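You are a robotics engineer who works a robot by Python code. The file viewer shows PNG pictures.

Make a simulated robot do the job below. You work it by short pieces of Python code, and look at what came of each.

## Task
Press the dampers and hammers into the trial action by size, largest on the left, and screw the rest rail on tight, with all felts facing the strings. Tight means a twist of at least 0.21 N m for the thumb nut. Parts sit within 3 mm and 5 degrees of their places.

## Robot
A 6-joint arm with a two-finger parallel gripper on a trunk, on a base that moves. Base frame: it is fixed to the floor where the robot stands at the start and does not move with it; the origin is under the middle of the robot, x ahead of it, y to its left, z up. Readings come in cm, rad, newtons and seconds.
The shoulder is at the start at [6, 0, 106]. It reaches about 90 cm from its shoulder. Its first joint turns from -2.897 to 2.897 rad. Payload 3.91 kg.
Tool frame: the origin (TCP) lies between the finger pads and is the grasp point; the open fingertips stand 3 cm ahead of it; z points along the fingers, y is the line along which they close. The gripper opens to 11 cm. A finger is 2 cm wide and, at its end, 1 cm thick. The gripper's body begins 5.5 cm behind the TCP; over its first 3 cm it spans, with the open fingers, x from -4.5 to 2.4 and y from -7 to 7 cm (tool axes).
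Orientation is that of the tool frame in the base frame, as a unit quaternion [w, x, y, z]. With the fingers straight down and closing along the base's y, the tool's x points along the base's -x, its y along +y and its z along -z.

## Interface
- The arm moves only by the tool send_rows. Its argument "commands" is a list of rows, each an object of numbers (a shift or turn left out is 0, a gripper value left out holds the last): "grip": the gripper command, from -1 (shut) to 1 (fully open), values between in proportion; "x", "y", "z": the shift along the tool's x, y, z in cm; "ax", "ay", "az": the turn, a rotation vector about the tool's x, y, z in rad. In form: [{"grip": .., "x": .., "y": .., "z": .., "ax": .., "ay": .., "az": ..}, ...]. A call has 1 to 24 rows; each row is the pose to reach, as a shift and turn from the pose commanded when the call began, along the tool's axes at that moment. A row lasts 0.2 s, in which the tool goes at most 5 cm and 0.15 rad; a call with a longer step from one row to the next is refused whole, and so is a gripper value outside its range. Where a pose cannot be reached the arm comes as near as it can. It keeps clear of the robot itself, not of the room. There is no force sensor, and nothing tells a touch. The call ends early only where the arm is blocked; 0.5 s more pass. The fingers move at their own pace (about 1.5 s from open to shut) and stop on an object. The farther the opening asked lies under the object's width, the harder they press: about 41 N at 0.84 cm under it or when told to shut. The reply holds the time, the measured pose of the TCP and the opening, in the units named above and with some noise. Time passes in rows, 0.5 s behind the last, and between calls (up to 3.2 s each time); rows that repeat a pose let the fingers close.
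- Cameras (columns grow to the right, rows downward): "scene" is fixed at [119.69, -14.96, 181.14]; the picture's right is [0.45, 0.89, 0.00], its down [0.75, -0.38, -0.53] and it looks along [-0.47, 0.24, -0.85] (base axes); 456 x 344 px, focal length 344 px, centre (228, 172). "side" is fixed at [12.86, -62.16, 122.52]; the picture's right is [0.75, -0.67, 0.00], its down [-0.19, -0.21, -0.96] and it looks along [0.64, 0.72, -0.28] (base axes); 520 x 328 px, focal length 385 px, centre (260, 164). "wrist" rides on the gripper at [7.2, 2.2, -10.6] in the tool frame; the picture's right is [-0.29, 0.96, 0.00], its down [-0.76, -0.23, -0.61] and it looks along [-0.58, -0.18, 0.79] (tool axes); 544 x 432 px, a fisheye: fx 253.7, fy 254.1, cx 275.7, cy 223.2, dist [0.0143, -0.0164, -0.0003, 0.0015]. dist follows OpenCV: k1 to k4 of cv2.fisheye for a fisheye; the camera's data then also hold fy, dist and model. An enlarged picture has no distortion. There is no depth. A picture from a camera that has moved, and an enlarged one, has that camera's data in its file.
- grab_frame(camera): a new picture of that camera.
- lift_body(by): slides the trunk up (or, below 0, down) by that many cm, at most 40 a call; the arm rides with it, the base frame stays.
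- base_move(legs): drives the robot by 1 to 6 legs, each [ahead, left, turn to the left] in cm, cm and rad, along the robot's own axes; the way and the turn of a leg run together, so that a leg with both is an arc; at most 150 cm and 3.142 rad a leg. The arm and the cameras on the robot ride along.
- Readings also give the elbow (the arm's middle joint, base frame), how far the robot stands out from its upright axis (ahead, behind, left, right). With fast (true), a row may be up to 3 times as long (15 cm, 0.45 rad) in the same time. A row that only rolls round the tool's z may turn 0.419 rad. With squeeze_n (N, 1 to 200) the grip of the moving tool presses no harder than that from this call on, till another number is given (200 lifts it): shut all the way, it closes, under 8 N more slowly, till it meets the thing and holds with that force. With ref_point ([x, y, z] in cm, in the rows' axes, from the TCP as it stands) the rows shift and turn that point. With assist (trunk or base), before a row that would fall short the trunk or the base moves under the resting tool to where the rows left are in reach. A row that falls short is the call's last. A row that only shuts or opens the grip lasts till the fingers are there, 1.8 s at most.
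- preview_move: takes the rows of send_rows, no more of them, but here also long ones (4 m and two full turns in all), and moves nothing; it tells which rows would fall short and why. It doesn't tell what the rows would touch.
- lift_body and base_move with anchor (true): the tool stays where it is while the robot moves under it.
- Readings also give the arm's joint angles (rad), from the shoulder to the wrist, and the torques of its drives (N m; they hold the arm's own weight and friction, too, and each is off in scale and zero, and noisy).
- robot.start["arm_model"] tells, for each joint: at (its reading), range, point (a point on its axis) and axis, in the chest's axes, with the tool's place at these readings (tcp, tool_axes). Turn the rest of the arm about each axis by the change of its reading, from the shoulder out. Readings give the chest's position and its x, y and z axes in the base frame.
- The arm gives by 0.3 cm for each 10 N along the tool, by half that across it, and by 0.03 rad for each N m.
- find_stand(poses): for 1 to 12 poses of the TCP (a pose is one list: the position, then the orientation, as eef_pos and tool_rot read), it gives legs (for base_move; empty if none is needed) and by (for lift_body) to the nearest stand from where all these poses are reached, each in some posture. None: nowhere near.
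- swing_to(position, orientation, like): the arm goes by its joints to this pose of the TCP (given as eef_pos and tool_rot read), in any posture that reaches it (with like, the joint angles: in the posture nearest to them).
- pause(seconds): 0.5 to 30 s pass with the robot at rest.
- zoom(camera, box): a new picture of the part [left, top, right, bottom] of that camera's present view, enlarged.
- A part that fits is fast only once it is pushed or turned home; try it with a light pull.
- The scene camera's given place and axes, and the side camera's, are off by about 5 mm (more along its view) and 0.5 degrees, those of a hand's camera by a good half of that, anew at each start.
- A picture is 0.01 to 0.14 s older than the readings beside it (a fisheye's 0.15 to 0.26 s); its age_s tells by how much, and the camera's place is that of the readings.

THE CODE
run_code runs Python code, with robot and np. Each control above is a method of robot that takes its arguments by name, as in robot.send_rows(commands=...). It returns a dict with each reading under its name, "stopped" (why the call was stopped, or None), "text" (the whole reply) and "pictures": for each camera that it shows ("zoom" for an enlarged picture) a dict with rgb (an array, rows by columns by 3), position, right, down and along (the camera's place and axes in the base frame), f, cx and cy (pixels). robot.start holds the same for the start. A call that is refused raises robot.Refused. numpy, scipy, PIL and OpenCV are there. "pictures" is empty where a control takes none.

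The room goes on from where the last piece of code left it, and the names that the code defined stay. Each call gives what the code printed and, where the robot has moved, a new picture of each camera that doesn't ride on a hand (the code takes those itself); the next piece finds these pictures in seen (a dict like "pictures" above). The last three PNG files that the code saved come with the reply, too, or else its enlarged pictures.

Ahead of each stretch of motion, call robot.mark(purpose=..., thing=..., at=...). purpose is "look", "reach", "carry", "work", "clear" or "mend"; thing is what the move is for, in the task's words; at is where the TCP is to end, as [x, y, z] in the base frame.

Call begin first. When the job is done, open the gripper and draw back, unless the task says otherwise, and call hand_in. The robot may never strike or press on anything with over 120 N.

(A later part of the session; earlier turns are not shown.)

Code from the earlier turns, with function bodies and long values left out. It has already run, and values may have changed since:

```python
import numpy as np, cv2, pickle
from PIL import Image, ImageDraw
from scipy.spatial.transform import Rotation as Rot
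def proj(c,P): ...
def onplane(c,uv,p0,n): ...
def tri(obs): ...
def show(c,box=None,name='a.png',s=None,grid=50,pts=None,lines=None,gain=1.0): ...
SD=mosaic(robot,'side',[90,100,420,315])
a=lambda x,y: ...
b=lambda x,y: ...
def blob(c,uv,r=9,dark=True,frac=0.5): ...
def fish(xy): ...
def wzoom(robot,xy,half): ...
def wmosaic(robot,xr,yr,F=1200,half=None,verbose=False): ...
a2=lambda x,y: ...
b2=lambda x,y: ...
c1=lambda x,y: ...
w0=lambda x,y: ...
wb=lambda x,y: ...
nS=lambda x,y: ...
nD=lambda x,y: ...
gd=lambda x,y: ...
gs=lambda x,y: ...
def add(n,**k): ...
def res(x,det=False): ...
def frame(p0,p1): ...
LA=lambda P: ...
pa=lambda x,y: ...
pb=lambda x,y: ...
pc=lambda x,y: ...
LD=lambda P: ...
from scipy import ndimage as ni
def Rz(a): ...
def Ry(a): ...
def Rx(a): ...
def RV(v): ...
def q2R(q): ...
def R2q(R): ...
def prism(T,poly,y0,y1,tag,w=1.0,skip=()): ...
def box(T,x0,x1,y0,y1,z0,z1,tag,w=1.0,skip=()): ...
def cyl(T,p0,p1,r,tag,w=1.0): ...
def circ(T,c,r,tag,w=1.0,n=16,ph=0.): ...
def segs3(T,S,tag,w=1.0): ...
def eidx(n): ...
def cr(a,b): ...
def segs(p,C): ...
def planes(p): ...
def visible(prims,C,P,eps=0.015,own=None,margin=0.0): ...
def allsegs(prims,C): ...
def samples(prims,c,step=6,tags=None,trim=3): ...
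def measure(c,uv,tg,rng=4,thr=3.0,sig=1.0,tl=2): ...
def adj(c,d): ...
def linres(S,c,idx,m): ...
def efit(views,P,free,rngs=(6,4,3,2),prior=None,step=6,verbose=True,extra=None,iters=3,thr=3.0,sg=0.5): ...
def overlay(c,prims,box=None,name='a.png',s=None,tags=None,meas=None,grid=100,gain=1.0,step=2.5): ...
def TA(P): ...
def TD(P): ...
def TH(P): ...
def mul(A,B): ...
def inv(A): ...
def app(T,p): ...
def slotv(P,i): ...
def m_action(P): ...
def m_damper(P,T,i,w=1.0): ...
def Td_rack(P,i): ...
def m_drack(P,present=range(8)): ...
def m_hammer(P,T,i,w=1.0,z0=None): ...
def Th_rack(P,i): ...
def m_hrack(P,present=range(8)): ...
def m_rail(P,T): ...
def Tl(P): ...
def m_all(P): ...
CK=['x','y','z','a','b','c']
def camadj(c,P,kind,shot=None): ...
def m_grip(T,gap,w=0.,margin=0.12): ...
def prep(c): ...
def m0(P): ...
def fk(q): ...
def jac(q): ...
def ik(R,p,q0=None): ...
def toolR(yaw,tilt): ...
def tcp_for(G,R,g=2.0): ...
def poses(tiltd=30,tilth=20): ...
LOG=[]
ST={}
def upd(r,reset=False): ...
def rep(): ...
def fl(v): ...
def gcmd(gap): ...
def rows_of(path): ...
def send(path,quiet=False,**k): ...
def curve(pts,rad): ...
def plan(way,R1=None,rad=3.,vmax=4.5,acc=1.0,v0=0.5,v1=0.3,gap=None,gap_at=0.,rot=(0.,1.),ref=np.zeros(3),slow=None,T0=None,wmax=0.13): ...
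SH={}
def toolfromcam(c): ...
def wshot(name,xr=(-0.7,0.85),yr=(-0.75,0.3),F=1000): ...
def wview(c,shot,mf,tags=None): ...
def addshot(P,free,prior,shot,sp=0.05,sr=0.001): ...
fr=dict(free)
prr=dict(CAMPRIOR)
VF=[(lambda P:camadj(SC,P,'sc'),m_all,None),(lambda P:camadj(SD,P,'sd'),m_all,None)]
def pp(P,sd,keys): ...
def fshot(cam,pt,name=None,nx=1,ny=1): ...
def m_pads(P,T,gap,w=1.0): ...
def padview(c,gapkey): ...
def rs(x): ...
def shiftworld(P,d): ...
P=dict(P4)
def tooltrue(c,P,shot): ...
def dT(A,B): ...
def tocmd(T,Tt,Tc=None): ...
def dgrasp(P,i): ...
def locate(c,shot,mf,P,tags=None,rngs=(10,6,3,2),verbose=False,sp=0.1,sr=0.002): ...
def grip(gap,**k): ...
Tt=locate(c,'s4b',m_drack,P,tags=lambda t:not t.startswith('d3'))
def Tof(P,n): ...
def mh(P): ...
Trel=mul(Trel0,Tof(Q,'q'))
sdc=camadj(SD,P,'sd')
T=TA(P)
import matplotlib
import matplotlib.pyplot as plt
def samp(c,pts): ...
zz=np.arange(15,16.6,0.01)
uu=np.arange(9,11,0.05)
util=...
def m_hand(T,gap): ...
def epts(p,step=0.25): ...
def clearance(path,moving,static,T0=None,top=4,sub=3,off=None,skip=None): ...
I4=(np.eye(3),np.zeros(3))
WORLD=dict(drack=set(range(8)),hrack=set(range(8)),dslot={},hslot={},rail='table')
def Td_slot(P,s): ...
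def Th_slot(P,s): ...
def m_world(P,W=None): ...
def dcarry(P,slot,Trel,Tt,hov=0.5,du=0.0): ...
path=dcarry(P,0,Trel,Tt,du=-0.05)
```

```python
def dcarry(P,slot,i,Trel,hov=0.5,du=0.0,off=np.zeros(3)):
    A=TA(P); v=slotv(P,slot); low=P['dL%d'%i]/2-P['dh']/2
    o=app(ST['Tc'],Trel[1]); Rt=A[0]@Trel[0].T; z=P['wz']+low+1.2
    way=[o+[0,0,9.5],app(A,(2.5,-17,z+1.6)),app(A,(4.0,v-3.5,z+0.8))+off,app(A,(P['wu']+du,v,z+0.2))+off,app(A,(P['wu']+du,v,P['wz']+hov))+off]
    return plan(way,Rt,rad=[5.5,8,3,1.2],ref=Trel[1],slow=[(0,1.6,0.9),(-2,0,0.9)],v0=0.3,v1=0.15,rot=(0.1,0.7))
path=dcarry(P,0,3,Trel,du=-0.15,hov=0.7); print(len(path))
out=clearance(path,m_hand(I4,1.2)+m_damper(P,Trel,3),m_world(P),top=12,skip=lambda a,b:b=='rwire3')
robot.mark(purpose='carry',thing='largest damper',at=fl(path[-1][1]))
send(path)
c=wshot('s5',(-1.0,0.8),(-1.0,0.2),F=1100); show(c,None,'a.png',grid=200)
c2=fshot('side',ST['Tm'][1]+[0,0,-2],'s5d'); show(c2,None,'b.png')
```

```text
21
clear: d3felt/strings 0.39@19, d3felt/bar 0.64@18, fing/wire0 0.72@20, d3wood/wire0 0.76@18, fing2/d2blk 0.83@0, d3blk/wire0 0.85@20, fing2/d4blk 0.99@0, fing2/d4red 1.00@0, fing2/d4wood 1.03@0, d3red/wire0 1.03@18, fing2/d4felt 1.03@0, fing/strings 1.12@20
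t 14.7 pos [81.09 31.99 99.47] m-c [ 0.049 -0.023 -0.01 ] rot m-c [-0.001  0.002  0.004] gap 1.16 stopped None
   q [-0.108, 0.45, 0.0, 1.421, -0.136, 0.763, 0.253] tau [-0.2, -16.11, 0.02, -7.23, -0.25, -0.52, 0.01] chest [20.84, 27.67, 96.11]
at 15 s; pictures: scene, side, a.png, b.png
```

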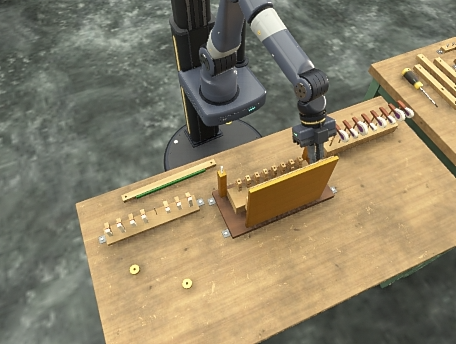

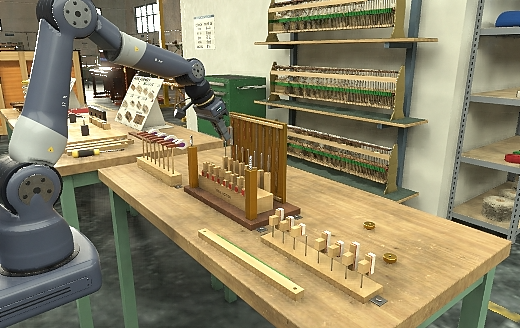

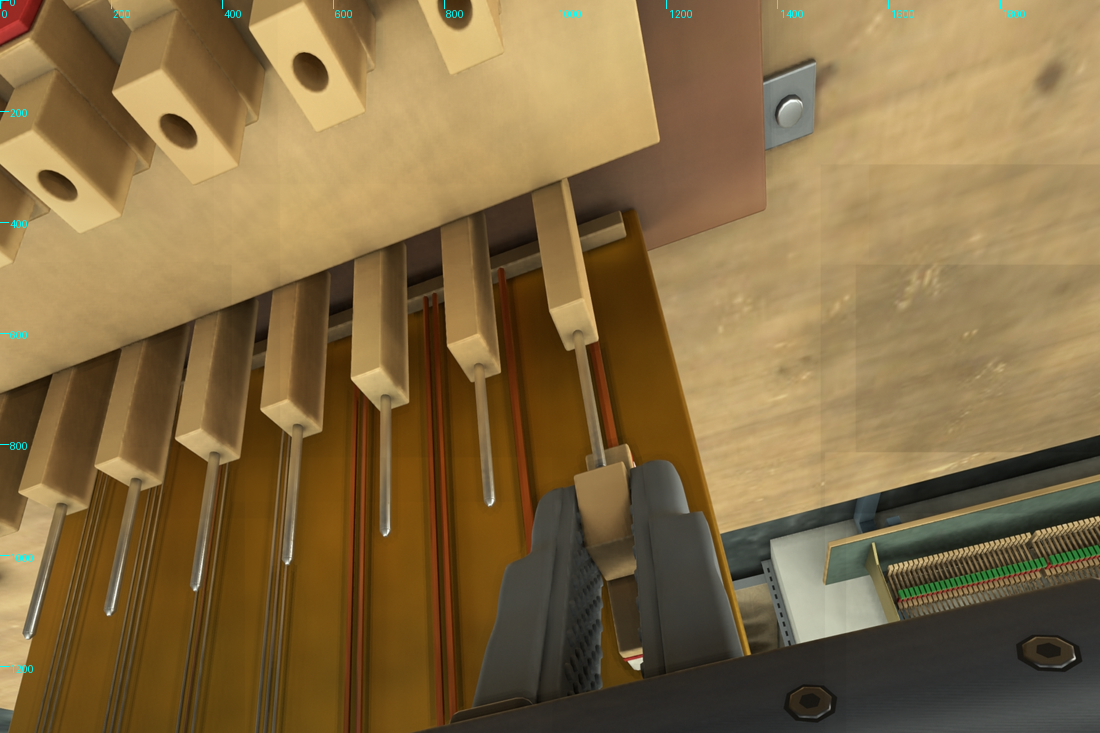

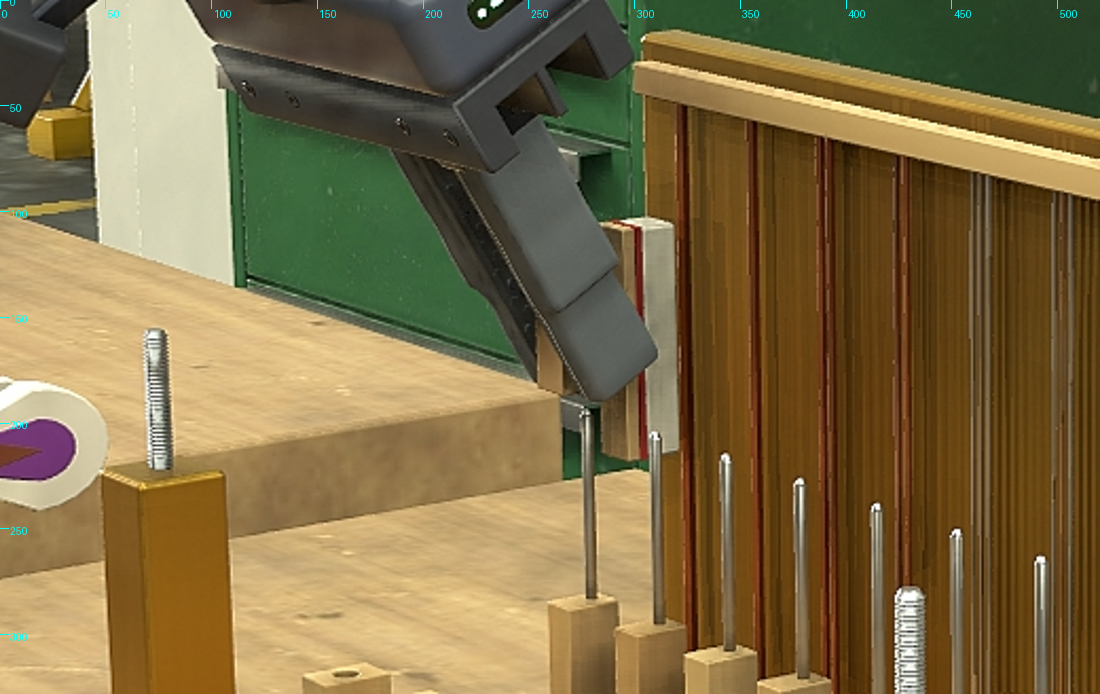

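```python
def m_grip(T,gap,w=0.,margin=0.06):
    o=[]
    for s in(1,-1):
        y0=s*(gap/2+0.05)
        o.append(box(T,-1,1,*sorted((y0,y0+s*0.95)),0.3,3,'fing',w=w))
        o.append(box(T,-1.05,1.05,*sorted((y0,y0+s*1.5)),-4.6,0.5,'fing',w=0))
        o.append(box(T,-1.3,1.3,*sorted((y0,y0+s*1.7)),-6.2,-4.5,'fing',w=0))
    for p in o: p['margin']=margin
    b=[box(T,-2.3,2.3,-6.4,6.4,-8.5,-6.0,'body',w=0),box(T,-4.5,-2.4,-2,2,-10.5,-5.5,'body',w=0),box(T,-2.6,2.6,-6.6,6.6,-12.5,-8.5,'body',w=0),cyl(T,(0,0,-12),(0,0,-26),4.3,'body',w=0)]
    for p in b: p['margin']=0.1
    return o+b
c=SH['s5']; c2=SH['s5d']
Tt=locate(c,'s5',m_action,P,rngs=(16,10,6,3))
def heldviews(c,shot,fixed,Trel0,part,mworld,q='q'):
    Tn=toolfromcam(c); gap=c['gap']
    # the held part, in the frame of the camera without the shot's correction; the world with it
    def mh(P): return part(P,mul(mul(Tn,Trel0),Tof(P,q)))+m_grip(Tn,gap)
    def mw(P):
        Tt=tooltrue(c,P,shot); return mworld(P)+part(P,mul(mul(Tt,Trel0),Tof(P,q)))+m_grip(Tt,gap)
    V=[(lambda P:camadj(c,P,'wr',shot),mw,None)]
    for f in fixed: V.append(((lambda f:(lambda P:camadj(f,P,f['kind'])))(f),mw,None))
    return V
for k in CK: P['q'+k]=0.
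part=lambda P,T:m_damper(P,T,3)
V5=heldviews(c,'s5',[c2],Trel,part,m_action)
VA=VF+[wview(SH['s0'],'s0',m_all),wview(SH['s0b'],'s0',m_all),wview(SH['s2'],'s2',m_all),wview(SH['s3'],'s3',m_all),padview(SH['s2'],'g0'),padview(SH['s3'],'g3')]+V5
frA={k:v for k,v in fr.items() if k[:2]!='s1' and k[:3] not in('hrx','hry','hya') and k[:2]!='hR'}
addshot(P,frA,prr,'s5'); addshot(P,frA,prr,'q',0.05,0.01); frA['zt']=0.01
P5,sd,M=efit(VA,P,frA,rngs=(5,3,3,2),prior=prr)
pp(P5,sd,['zt','Ax','Ay','Ayaw','Dx','Dy','Dyaw','Hx','Hy','Hyaw','wu','wr','l0','l1','lv','lz','uz','u0','u1','uv','hr','d0','d1','d4','dv','dh']+[k for k in prr if k[:2] in('wr','sd','sc','s0','s2','s3','s5') or k[0]=='q'])
Q=P5
overlay(V5[0][0](Q),V5[0][1](Q),[400,300,1400,1250],'a.png'); overlay(V5[1][0](Q),V5[1][1](Q),[200,80,460,328],'b.png',step=1.5)
Tt=tooltrue(c,Q,'s5'); Tr=mul(Trel,Tof(Q,'q')); Tl_=mul(inv(TA(Q)),mul(Tt,Tr)); print(Tl_[1]-[Q['wu'],slotv(Q,0),Q['wz']],Rot.from_matrix(Tl_[0]).as_rotvec(),'true-cmd',dT(Tt,ST['Tc']))
```

```text
s5 corr [ 0.029  0.071  0.068  0.002  0.001 -0.001] sd [0.003 0.003 0.003 0.    0.    0.   ] 2273
   true [80.975 32.102 99.336] true-cmd [-0.066  0.088 -0.144] [0.001 0.003 0.003] true-meas [-0.115  0.112 -0.134] [ 0.002  0.001 -0.   ]
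rng 5  2311:0.32 3852:0.33 776:0.33 934:0.28 1936:0.30 2669:0.48 200:0.43 171:1.30 2427:0.79 475:0.53
rng 3  2321:0.30 3847:0.29 770:0.31 919:0.27 1934:0.28 2651:0.44 195:0.34 154:1.10 2400:0.74 476:0.41
rng 3  2309:0.30 3778:0.29 768:0.31 920:0.28 1927:0.28 2618:0.44 194:0.33 152:1.08 2391:0.74 474:0.40
rng 2  2302:0.28 3707:0.27 757:0.31 913:0.27 1903:0.26 2589:0.40 161:0.22 139:0.52 2287:0.67 472:0.40
zt 79.7973±0.0100; Ax 74.3994±0.0377; Ay 21.8656±0.0304; Ayaw -0.0655±0.0006; Dx 67.8906±0.0366; Dy -16.3004±0.0291; Dyaw -0.0651±0.0006; Hx 72.9251±0.0502; Hy 60.5511±0.0441; Hyaw -0.0657±0.0006; wu 6.9681±0.0046; wr 0.1265±0.0011; l0 6.0042±0.0040; l1 7.4842±0.0050; lv 0.4884±0.0010; lz 11.1479±0.0394; uz 10.4753±0.0393; u0 -0.8903±0.0014; u1 0.8686±0.0015; uv 0.5711±0.0009; hr 0.3050±0.0008; d0 -0.7081±0.0077; d1 1.0767±0.0080; d4 2.6352±0.0085; dv 0.5898±0.0007; dh 1.9443±0.0023; scx -0.8470±0.0625; scy 0.0276±0.0542; scz -1.3612±0.0581; sca -0.0068±0.0002; scb -0.0035±0.0004; scc -0.0001±0.0006; sdx -0.2490±0.0585; sdy -0.0732±0.0522; sdz 0.3097±0.0437; sda -0.0002±0.0001; sdb 0.0023±0.0003; sdc 0.0019±0.0006; wrx -0.1172±0.0075; wry 0.2096±0.0139; wrz 0.3755±0.0338; wra 0.0064±0.0005; wrb -0.0005±0.0005; wrc 0.0089±0.0004; s0x 0.0256±0.0338; s0y 0.0046±0.0316; s0z -0.0235±0.0311; s0a -0.0002±0.0004; s0b 0.0002±0.0006; s0c 0.0008±0.0005; s2x 0.0085±0.0283; s2y 0.0023±0.0258; s2z -0.0242±0.0270; s2a -0.0008±0.0004; s2b -0.0010±0.0006; s2c 0.0007±0.0005; s3x -0.0508±0.0287; s3y -0.0517±0.0269; s3z 0.0212±0.0278; s3a 0.0012±0.0004; s3b 0.0007±0.0006; s3c -0.0007±0.0005; s5x 0.0209±0.0340; s5y 0.0451±0.0329; s5z 0.0313±0.0272; s5a 0.0010±0.0004; s5b 0.0008±0.0005; s5c -0.0005±0.0005; qx 0.0022±0.0287; qy -0.0006±0.0052; qz 0.0039±0.0218; qa -0.0002±0.0016; qb 0.0007±0.0025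; qc -0.0091±0.0022
[-0.224  0.096  0.525] [-0.001  0.004 -0.006] true-cmd (array([-0.073,  0.06 , -0.176]), array([-0.001,  0.003,  0.004]))
at 15 s; pictures: a.png, b.png
```

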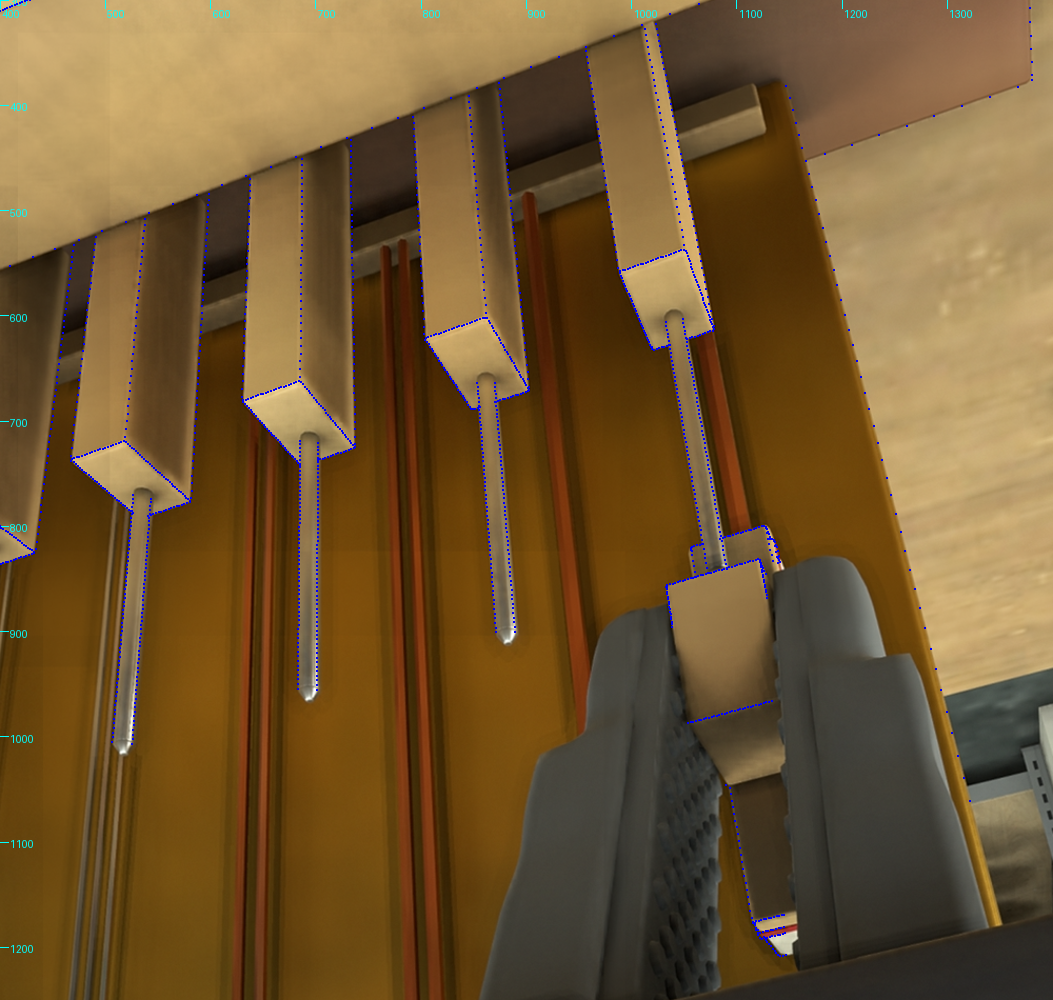

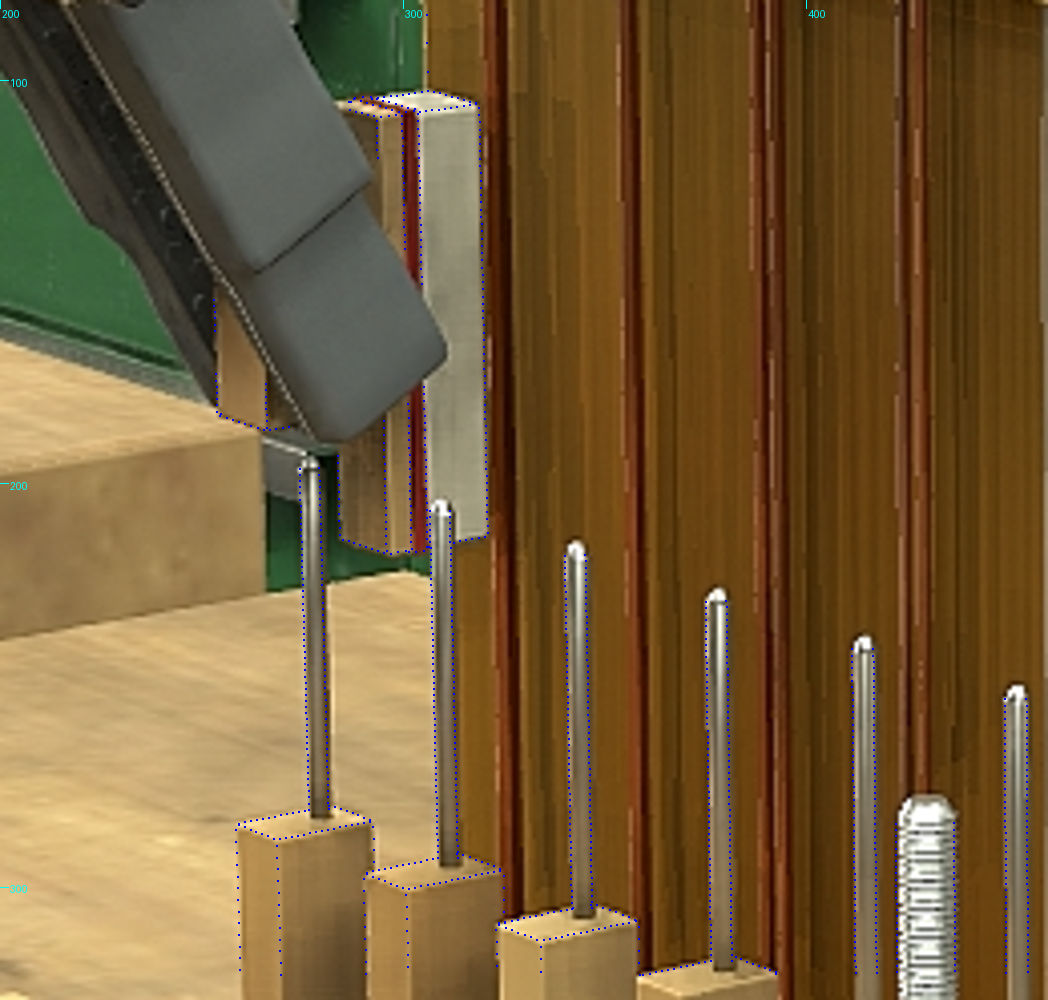

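```python
P=dict(Q); P['wu']=6.985; Trel=Tr
def Tpart_target(P,u,v,z): return mul(TA(P),(np.eye(3),np.array([u,v,z])))
def cmd_for(Tpart,Trel,Tt,krot=1.0):
    """command that puts the held part's origin at Tpart, from the present true tool pose"""
    Rc_,pc=ST['Tc']; now=mul(Tt,Trel); w=Rot.from_matrix(Tpart[0]@now[0].T).as_rotvec()*krot
    R=RV(w)@Rc_; o=app(ST['Tc'],Trel[1])+Tpart[1]-now[1]; return R,o
def measure_held(name,Trel,part,mworld,cams=('side',),xr=(-0.8,0.55),yr=(-0.9,0.1),qs=(0.03,0.008),look=None,pic=None,rngs=(12,7,4,3,2)):
    c=wshot(name,xr,yr,F=1100); pt=look if look is not None else ST['Tm'][1]+[0,0,-2]
    fx=[fshot(k,pt,name+k) for k in cams]
    f0={}; pr={}
    for k in CK: P['q'+k]=0.
    addshot(P,f0,pr,name,0.1,0.002)
    V=heldviews(c,name,fx,Trel,part,mworld)
    Q,sd,M=efit([wview(c,name,mworld)],P,f0,rngs=rngs[:3],verbose=False,prior=pr)
    addshot(Q,f0,pr,'q',*qs)
    Q,sd,M=efit(V,Q,f0,rngs=rngs[1:],verbose=False,prior=pr,step=4)
    P.update({k:Q[k] for k in f0}); Tt=tooltrue(c,P,name); Tr=mul(Trel,Tof(P,'q'))
    print(name,'n',[len(m[0]) for m in M],'q',np.array([P['q'+k] for k in CK]),'true-cmd',*dT(Tt,ST['Tc']))
    ST['V']=V
    return Tt,Tr
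def local(Tt,Tr,ref):
    T=mul(inv(TA(P)),mul(Tt,Tr)); e=T[1]-np.array(ref); w=Rot.from_matrix(T[0]).as_rotvec(); print('   part off',e,'rot',w); return e,w
R,o=cmd_for(Tpart_target(P,P['wu']+0.015,slotv(P,0),P['wz']+0.05),Trel,Tt)
mid=o.copy(); mid[2]+=0.25
path=[(R,mid-R@Trel[1],None),(R,o-R@Trel[1],None)]
send(path)
Tt,Tr=measure_held('s6',Trel,part,m_action); local(Tt,Tr,(P['wu']+0.015,slotv(P,0),P['wz']))
```

```text
t 15.4 pos [81.27 31.82 99.  ] m-c [-0.009 -0.074 -0.002] rot m-c [-0.002  0.006 -0.002] gap 1.16 stopped None
   q [-0.103, 0.463, 0.0, 1.419, -0.134, 0.75, 0.248] tau [-0.47, -16.07, 0.11, -7.13, -0.21, -0.5, 0.0] chest [20.85, 27.68, 96.11]
s6 n [2054, 716] q [ 0.018 -0.004 -0.006 -0.002  0.002 -0.006] true-cmd [-0.048 -0.102 -0.05 ] [-0.     0.006 -0.001]
   part off [ 0.043 -0.168  0.168] rot [-0.001  0.006 -0.011]
at 15 s; pictures: scene, side, 184_zoom.png, 185_zoom.png, 186_zoom.png
```

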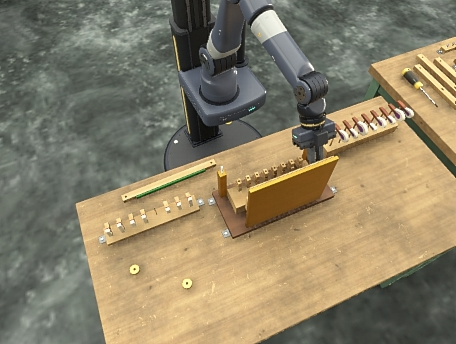

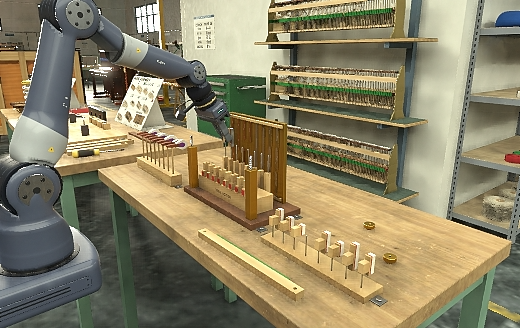

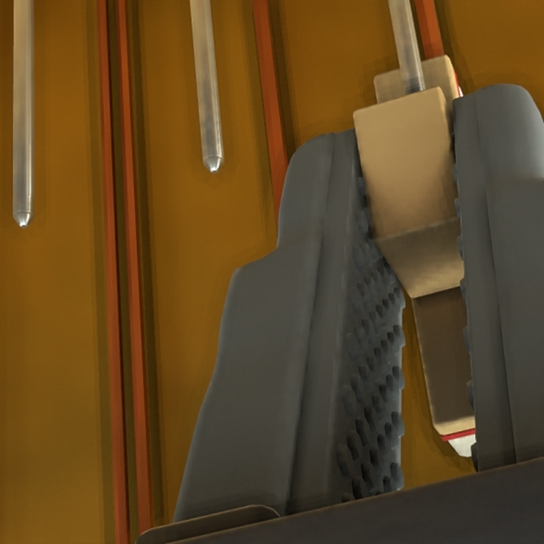

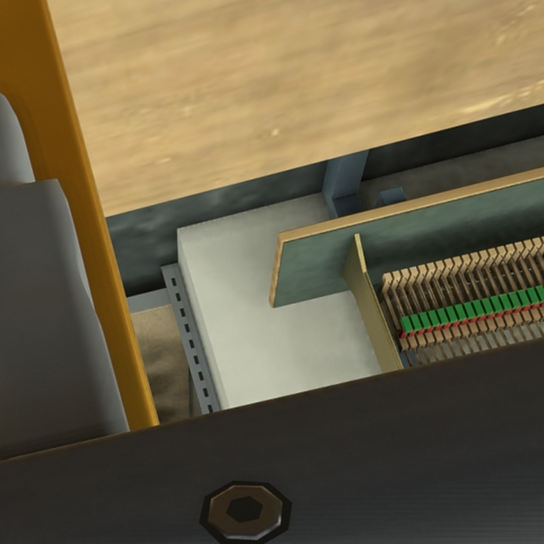

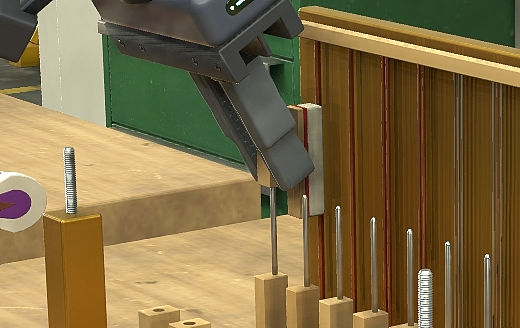

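```python
def quick(name,mworld,xr=(-0.62,0.25),yr=(-0.65,0.1)):
    c=wshot(name,xr,yr,F=1100); return locate(c,name,mworld,P)
quick('s6b',m_action)
r=upd(robot.pause(seconds=0.5)); rep(); quick('s6c',m_action)
r=upd(robot.pause(seconds=1.0)); rep(); quick('s6d',m_action)
show(SH['s6d'],None,'a.png')
```

```text
s6b corr [-0.139 -0.016 -0.011  0.002  0.002  0.001] sd [0.008 0.009 0.008 0.    0.    0.   ] 979
   true [81.235 31.781 98.949] true-cmd [-0.045 -0.113 -0.053] [ 0.001  0.006 -0.   ] true-meas [-0.035 -0.039 -0.051] [0.003 0.001 0.002]
t 15.9 pos [81.25 31.82 99.01] m-c [-0.029 -0.074  0.008] rot m-c [-0.002  0.006 -0.002] gap 1.16 stopped None
   q [-0.103, 0.463, 0.0, 1.419, -0.134, 0.752, 0.248] tau [-0.49, -16.32, 0.05, -7.25, -0.28, -0.44, 0.04] chest [20.84, 27.68, 96.11]
s6c corr [-0.162 -0.022 -0.115 -0.002  0.     0.004] sd [0.012 0.009 0.01  0.001 0.001 0.001] 818
   true [81.206 31.795 98.89 ] true-cmd [-0.073 -0.098 -0.112] [-0.003  0.005  0.003] true-meas [-0.044 -0.025 -0.12 ] [-0.001 -0.001  0.004]
t 16.9 pos [81.25 31.82 99.02] m-c [-0.029 -0.074  0.018] rot m-c [-0.002  0.006 -0.002] gap 1.16 stopped None
   q [-0.103, 0.463, 0.0, 1.419, -0.134, 0.752, 0.248] tau [-0.32, -15.82, 0.06, -7.53, -0.26, -0.51, 0.06] chest [20.84, 27.68, 96.11]
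s6d corr [-0.08  -0.009 -0.161 -0.001  0.002 -0.001] sd [0.009 0.009 0.008 0.    0.    0.   ] 824
   true [81.268 31.768 98.824] true-cmd [-0.011 -0.126 -0.178] [-0.002  0.006 -0.002] true-meas [ 0.018 -0.052 -0.196] [0.    0.001 0.   ]
at 17 s; pictures: scene, side, a.png
```

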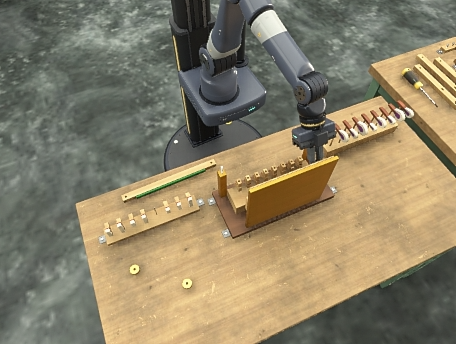

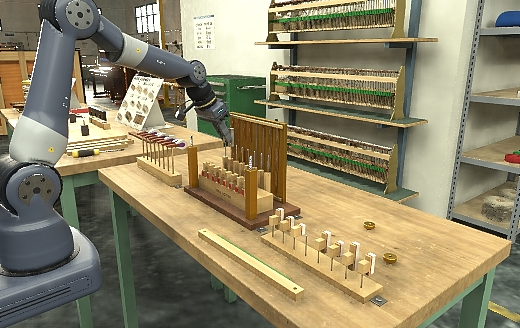

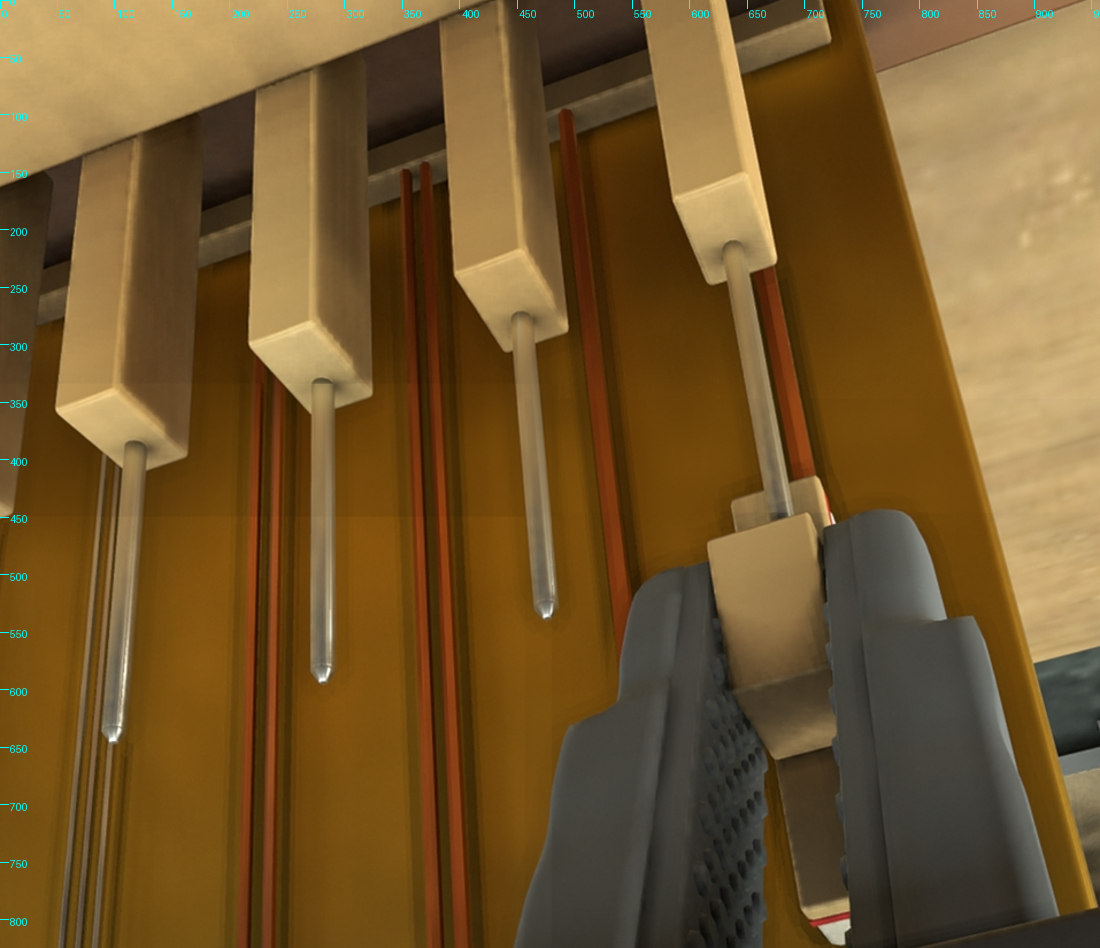

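```python
def shift(a,b,bx):
    l,t,r,b_=bx; A=a['f32'][t:b_,l:r].mean(2); B=b['f32'][t:b_,l:r].mean(2)
    Wm=np.eye(2,3,dtype=np.float32); cc,Wm=cv2.findTransformECC(A,B,Wm,cv2.MOTION_TRANSLATION); return Wm[:,2].round(2)
for n in('s6c','s6d'):
    print(n,[shift(SH['s6b'],SH[n],bx) for bx in[(560,130,720,320),(30,300,200,480),(230,250,390,420),(600,430,850,650)]])
for n in('s5','s6','s6b','s6c','s6d'):
    c=SH[n]; Tn=toolfromcam(c); print(n,dT(Tn,c['Tm']))
v=wview(SH['s6d'],'s6d',m_action); overlay(v[0](P),v[1](P),None,'a.png')
v=wview(SH['s6b'],'s6b',m_action); overlay(v[0](P),v[1](P),None,'b.png')
print(LOG[-1]['tool_rot'],LOG[-2]['tool_rot'])
```

```text
s6c [array([2.71, 3.35], dtype=float32), array([-0.03,  4.2 ], dtype=float32), array([0.78, 4.26], dtype=float32), array([0.07, 0.11], dtype=float32)]
s6d [array([2.66, 3.18], dtype=float32), array([-0.07,  3.93], dtype=float32), array([0.66, 3.78], dtype=float32), array([0.05, 0.07], dtype=float32)]
s5 (array([-0.137,  0.038, -0.186]), array([-0.   , -0.   ,  0.001]))
s6 (array([ 0.112, -0.041, -0.013]), array([ 0.001, -0.001,  0.001]))
s6b (array([ 0.112, -0.041, -0.013]), array([ 0.001, -0.001,  0.001]))
s6c (array([ 0.11 , -0.034, -0.006]), array([ 0.001, -0.001,  0.001]))
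s6d (array([ 0.111, -0.033, -0.015]), array([ 0.001, -0.001,  0.001]))
[0.257, 0.03, 0.966, -0.012] [0.257, 0.03, 0.966, -0.012]
at 17 s; pictures: a.png, b.png
```

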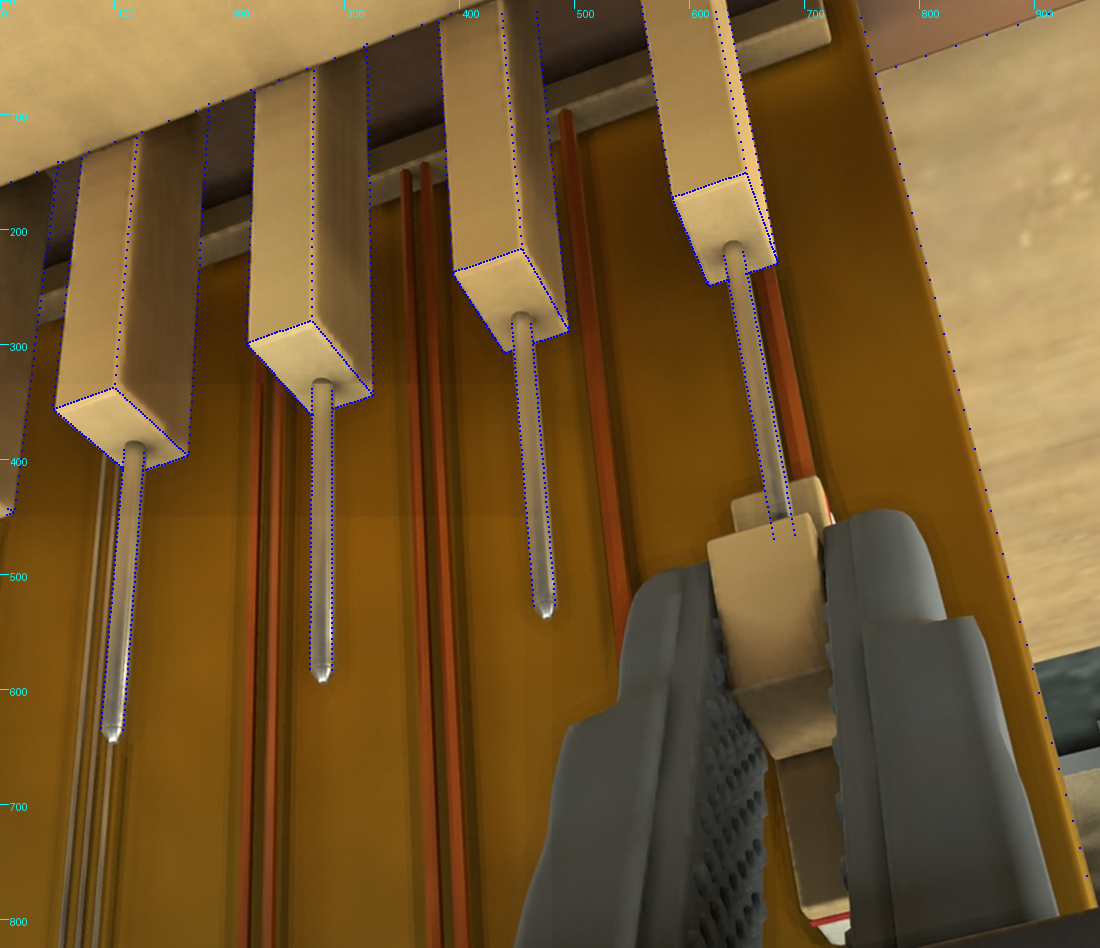

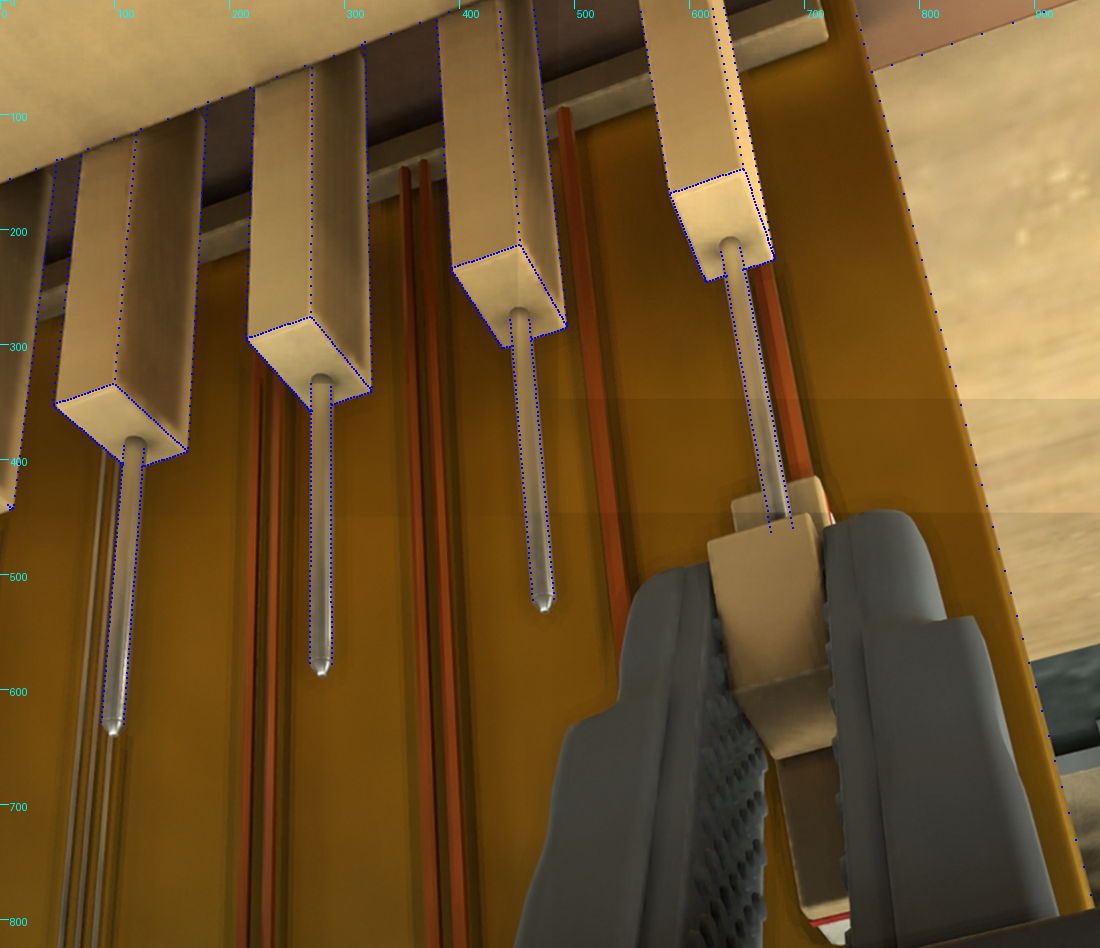

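```python
BASE=(Rz(0.0075),np.array([20.79,27.62,96.05]))
def ikw(T,q0=None):
    L=mul(inv(BASE),T); return ik(L[0],L[1],q0)[0]
np.set_printoptions(precision=4,suppress=True,linewidth=170)
prev=None
for l in LOG[2:]:
    qm=np.array(l['joint angles']); qc=ikw(l['Tc'],qm)
    print(l['t'],'qm-qc',((qm-qc)*1000).round(1)[[0,1,3,4,5,6]],'dq cmd',None if prev is None else ((qc-prev)*1000).round(1)[[0,1,3,4,5,6]],l['chest position'],l['elbow'])
    prev=qc
for n,li in(('s3',2),('s4a',3),('s4b',4),('s5',5),('s6',6),('s6c',7),('s6d',8)):
    l=LOG[li]; qm=np.array(l['joint angles']); Tt_=tooltrue(SH[n],P,n); print(n,((ikw(Tt_,qm)-ikw(l['Tc'],qm))*1000).round(1)[[0,1,3,4,5,6]])
```

```text
6.5 qm-qc [-3.7 -1.5  1.5 -1.8 -4.2  2.8] dq cmd None [20.79, 27.56, 95.95] [38.53, 10.32, 126.17]
8.7 qm-qc [-0.6 -2.1  1.4  6.  -3.4 -6.4] dq cmd [-38.2  88.6 -46.9 -28.8 -40.8  39.2] [20.79, 27.56, 95.95] [40.46, 9.14, 124.2]
9.5 qm-qc [-2.6 -1.1 -2.5 -2.9  4.6  2.6] dq cmd [-0.   0.  -0.  -0.1  0.   0.1] [20.78, 27.56, 95.95] [40.46, 9.14, 124.2]
14.7 qm-qc [ 1.1 -2.1 -0.4  5.2  3.8 -6.9] dq cmd [-1046.7  -327.    137.8  -659.2   -56.3  1433.5] [20.84, 27.67, 96.11] [39.77, 29.11, 130.17]
15.4 qm-qc [ 1.5  1.7 -5.7  2.1  8.2 -1. ] dq cmd [  4.6   9.2   3.4   5.1 -17.3 -10.9] [20.85, 27.68, 96.11] [40.23, 28.97, 130.05]
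15.9 qm-qc [ 1.5  1.7 -5.8  2.2 10.2 -1. ] dq cmd [-0.  0.  0. -0. -0.  0.] [20.84, 27.68, 96.11] [40.23, 28.97, 130.05]
16.9 qm-qc [ 1.5  1.7 -5.8  2.2 10.2 -1. ] dq cmd [0. 0. 0. 0. 0. 0.] [20.84, 27.68, 96.11] [40.23, 28.97, 130.05]
s3 [-0.   4.6 -2.2 -3.7 -2.2 -0.2]
s4a [ 1.8  2.6 -0.5  4.6 -3.9 -8.9]
s4b [ 1.3  2.9 -4.6 -3.7  4.5 -0.1]
s5 [-0.8  1.   3.3  1.6 -1.8 -3.5]
s6 [ 2.1  1.2 -2.3  2.3  7.2 -2.7]
s6c [ 1.6  0.7  1.   0.5  2.9 -5.3]
s6d [ 2.   3.6 -1.5 -0.3  4.3 -0.8]
at 17 s; pictures: none, as the robot has not moved
```

```python
Tt,Tr=measure_held('s6e',Trel,part,m_action,xr=(-1.0,0.6),yr=(-1.0,0.1)); e,w=local(Tt,Tr,(P['wu']+0.015,slotv(P,0),P['wz']))
def nudge(dp,ref,T0=None,joints=(0,1,3),keep_pitch=True):
    """shift of the ref point by dp with J1, J2, J4 (J6 keeps the pitch); J5 and J7 stay"""
    T0=T0 or ST['Tc']; q=ikw(T0,np.array(ST['r']['joint angles'])); J=jac(q); Rb=BASE[0]
    r=Rb.T@T0[0]@ref; Jv=J[:3]+np.cross(J[3:].T,r).T; Jw=J[3:]
    cols=[0,1,3,5] if keep_pitch else [0,1,3]; y=Rb.T@T0[0][:,1]
    A=np.r_[Jv[:,cols],[y@Jw[:,cols]]] if keep_pitch else Jv[:,cols]
    dq=np.linalg.solve(A,np.r_[Rb.T@dp,0] if keep_pitch else Rb.T@dp)
    R=RV(Rb@Jw[:,cols]@dq)@T0[0]; return R,app(T0,ref)+dp-R@ref
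R,p=nudge(TA(P)[0]@np.array([-e[0],-e[1],0]),Trel[1],keep_pitch=False)
send([(R,p,None)]*2)
Tt,Tr=measure_held('s7',Trel,part,m_action,xr=(-1.0,0.6),yr=(-1.0,0.1)); e,w=local(Tt,Tr,(P['wu']+0.015,slotv(P,0),P['wz']))
def showV(box0=None,box1=None):
    V=ST['V']; a=overlay(V[0][0](P),V[0][1](P),box0,None,s=None if box0 is None else 800/(box0[3]-box0[1])); ims=[a]
    for v in V[1:]: ims.append(overlay(v[0](P),v[1](P),box1,None,s=None if box1 is None else 800/(box1[3]-box1[1]),step=2))
    W=sum(i.width for i in ims); im=Image.new('RGB',(W,max(i.height for i in ims))); x=0
    for i in ims: im.paste(i,(x,0)); x+=i.width
    im.save('a.png')
showV([850,550,1300,1150],[200,70,350,270])
```

```text
s6e n [2788, 721] q [-0.0131 -0.0001  0.0066 -0.002   0.0008 -0.0032] true-cmd [-0.0131 -0.1275 -0.168 ] [-0.001   0.0067 -0.0024]
   part off [ 0.0477 -0.1903  0.0618] rot [-0.0028  0.0046 -0.0091]
t 17.7 pos [81.34 32.05 98.92] m-c [ 0.0956 -0.0339 -0.082 ] rot m-c [-0.003   0.0036 -0.0016] gap 1.16 stopped None
   q [-0.108, 0.461, 0.0, 1.422, -0.14, 0.745, 0.251] tau [-0.26, -15.69, 0.14, -7.84, -0.22, -0.37, 0.04] chest [20.85, 27.68, 96.11]
s7 n [2923, 723] q [ 0.0148 -0.0059 -0.0076 -0.0009  0.0058 -0.006 ] true-cmd [-0.0932 -0.0332 -0.1366] [-0.0048 -0.0002  0.0031]
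   part off [-0.0369  0.0779  0.0853] rot [-0.0051  0.0026 -0.0029]
at 18 s; pictures: scene, side, a.png
```

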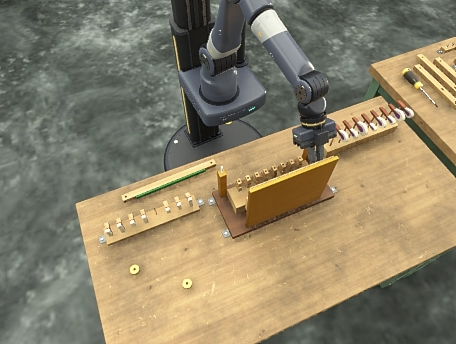

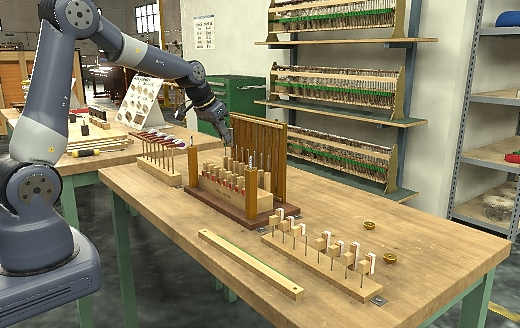

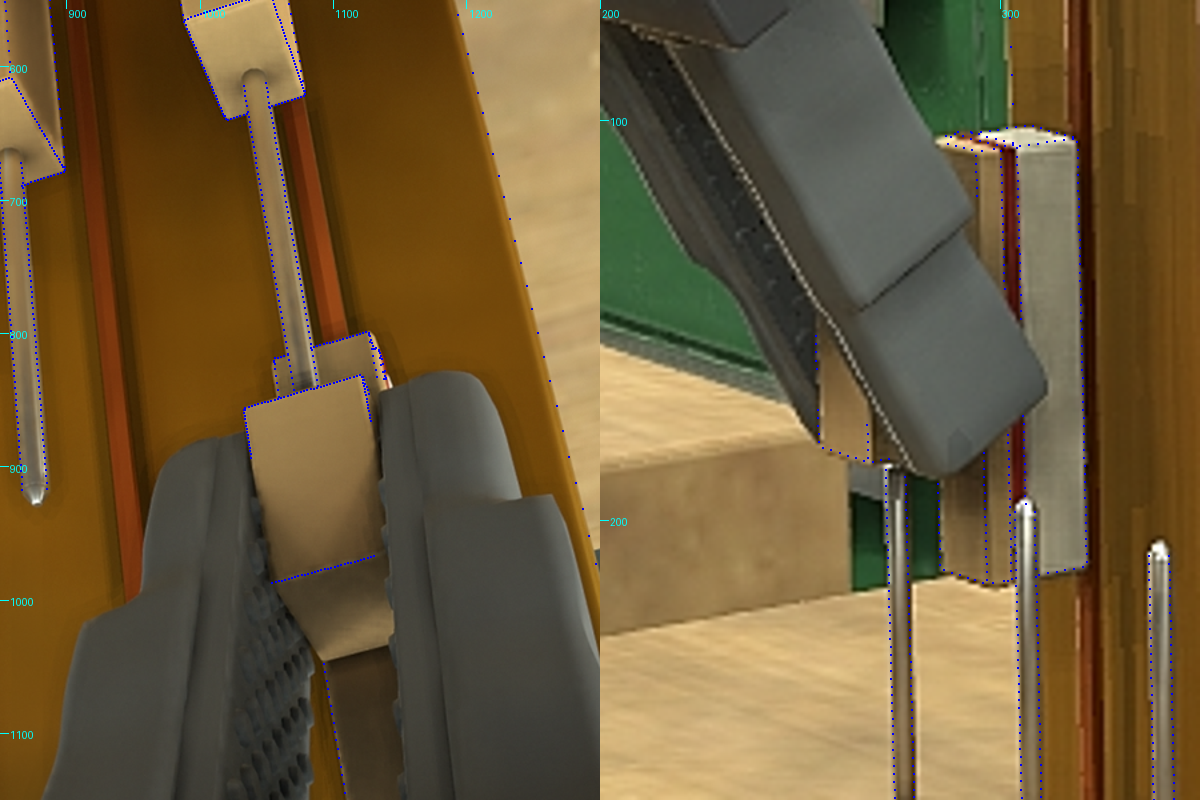

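```python
cw=fshot('side',app(TD(P),(0,1.8,5)),'rw3'); cc=camadj(cw,P,'sd')
zz=np.arange(5,7.2,0.05); s_=samp(cc,app(TD(P),np.c_[0*zz,0*zz+0.5*P['dpitch'],zz])); print(np.c_[zz-P['dz'],s_][::2].round(2))
show(cc,[200,80,330,250],'b.png',pts=proj(cc,app(TD(P),[(0,1.8,P['dz']+h) for h in(0,1,1.5)])))
Trel=mul(Trel,(np.eye(3),np.zeros(3)))
R,p=ST['Tc']; dp=TA(P)[0]@np.array([0.0,-0.06,0])
path=[(R,p+dp+[0,0,-z],None) for z in(0.05,0.2,0.4,0.6,0.8)]
robot.mark(purpose='work',thing='largest damper',at=fl(p+dp+[0,0,-1.8]))
send(path)
Tt,Tr=measure_held('s8',Trel,part,m_action,xr=(-1.0,0.6),yr=(-1.0,0.1)); e,w=local(Tt,Tr,(P['wu']+0.015,slotv(P,0),P['wz']))
showV([850,550,1300,1150],[200,70,350,270])
```

```text
[[  0.36 151.   132.25  94.75]
 [  0.46 151.47 134.43  99.07]
 [  0.56 158.76 141.07 104.45]
 [  0.66 162.77 145.45 109.  ]
 [  0.76 163.72 147.39 111.76]
 [  0.86 163.97 149.41 114.5 ]
 [  0.96 157.1  143.2  113.41]
 [  1.06 136.08 124.08 100.23]
 [  1.16 135.59 125.38  99.43]
 [  1.26 134.11 126.15 100.11]
 [  1.36 140.82 135.26 110.4 ]
 [  1.46 224.62 224.03 215.34]
 [  1.56 169.89 160.05 138.03]
 [  1.66 189.54 160.82 110.72]
 [  1.76 187.84 158.06 108.59]
 [  1.86 193.83 163.53 112.83]
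 [  1.96 194.28 163.99 112.98]
 [  2.06 192.25 161.39 110.12]
 [  2.16 193.4  162.63 111.61]
 [  2.26 193.41 162.79 112.91]
 [  2.36 193.3  162.39 114.02]
 [  2.46 187.19 157.33 108.39]]
t 19.0 pos [81.4  32.02 97.97] m-c [ 0.1595 -0.0041 -0.232 ] rot m-c [-0.0031  0.0011 -0.0016] gap 1.16 stopped None
   q [-0.106, 0.471, 0.0, 1.435, -0.14, 0.724, 0.253] tau [-0.08, -15.87, 0.17, -7.27, -0.4, -0.44, 0.06] chest [20.85, 27.68, 96.11]
s8 n [2917, 829] q [-0.0113 -0.0009  0.0051 -0.0024  0.0009 -0.0047] true-cmd [-0.0138 -0.0917 -0.0931] [-0.0025  0.0032 -0.0004]
   part off [ 0.0093 -0.0272 -0.6617] rot [-0.0045  0.0013 -0.0051]
at 19 s; pictures: scene, side, b.png, a.png
```

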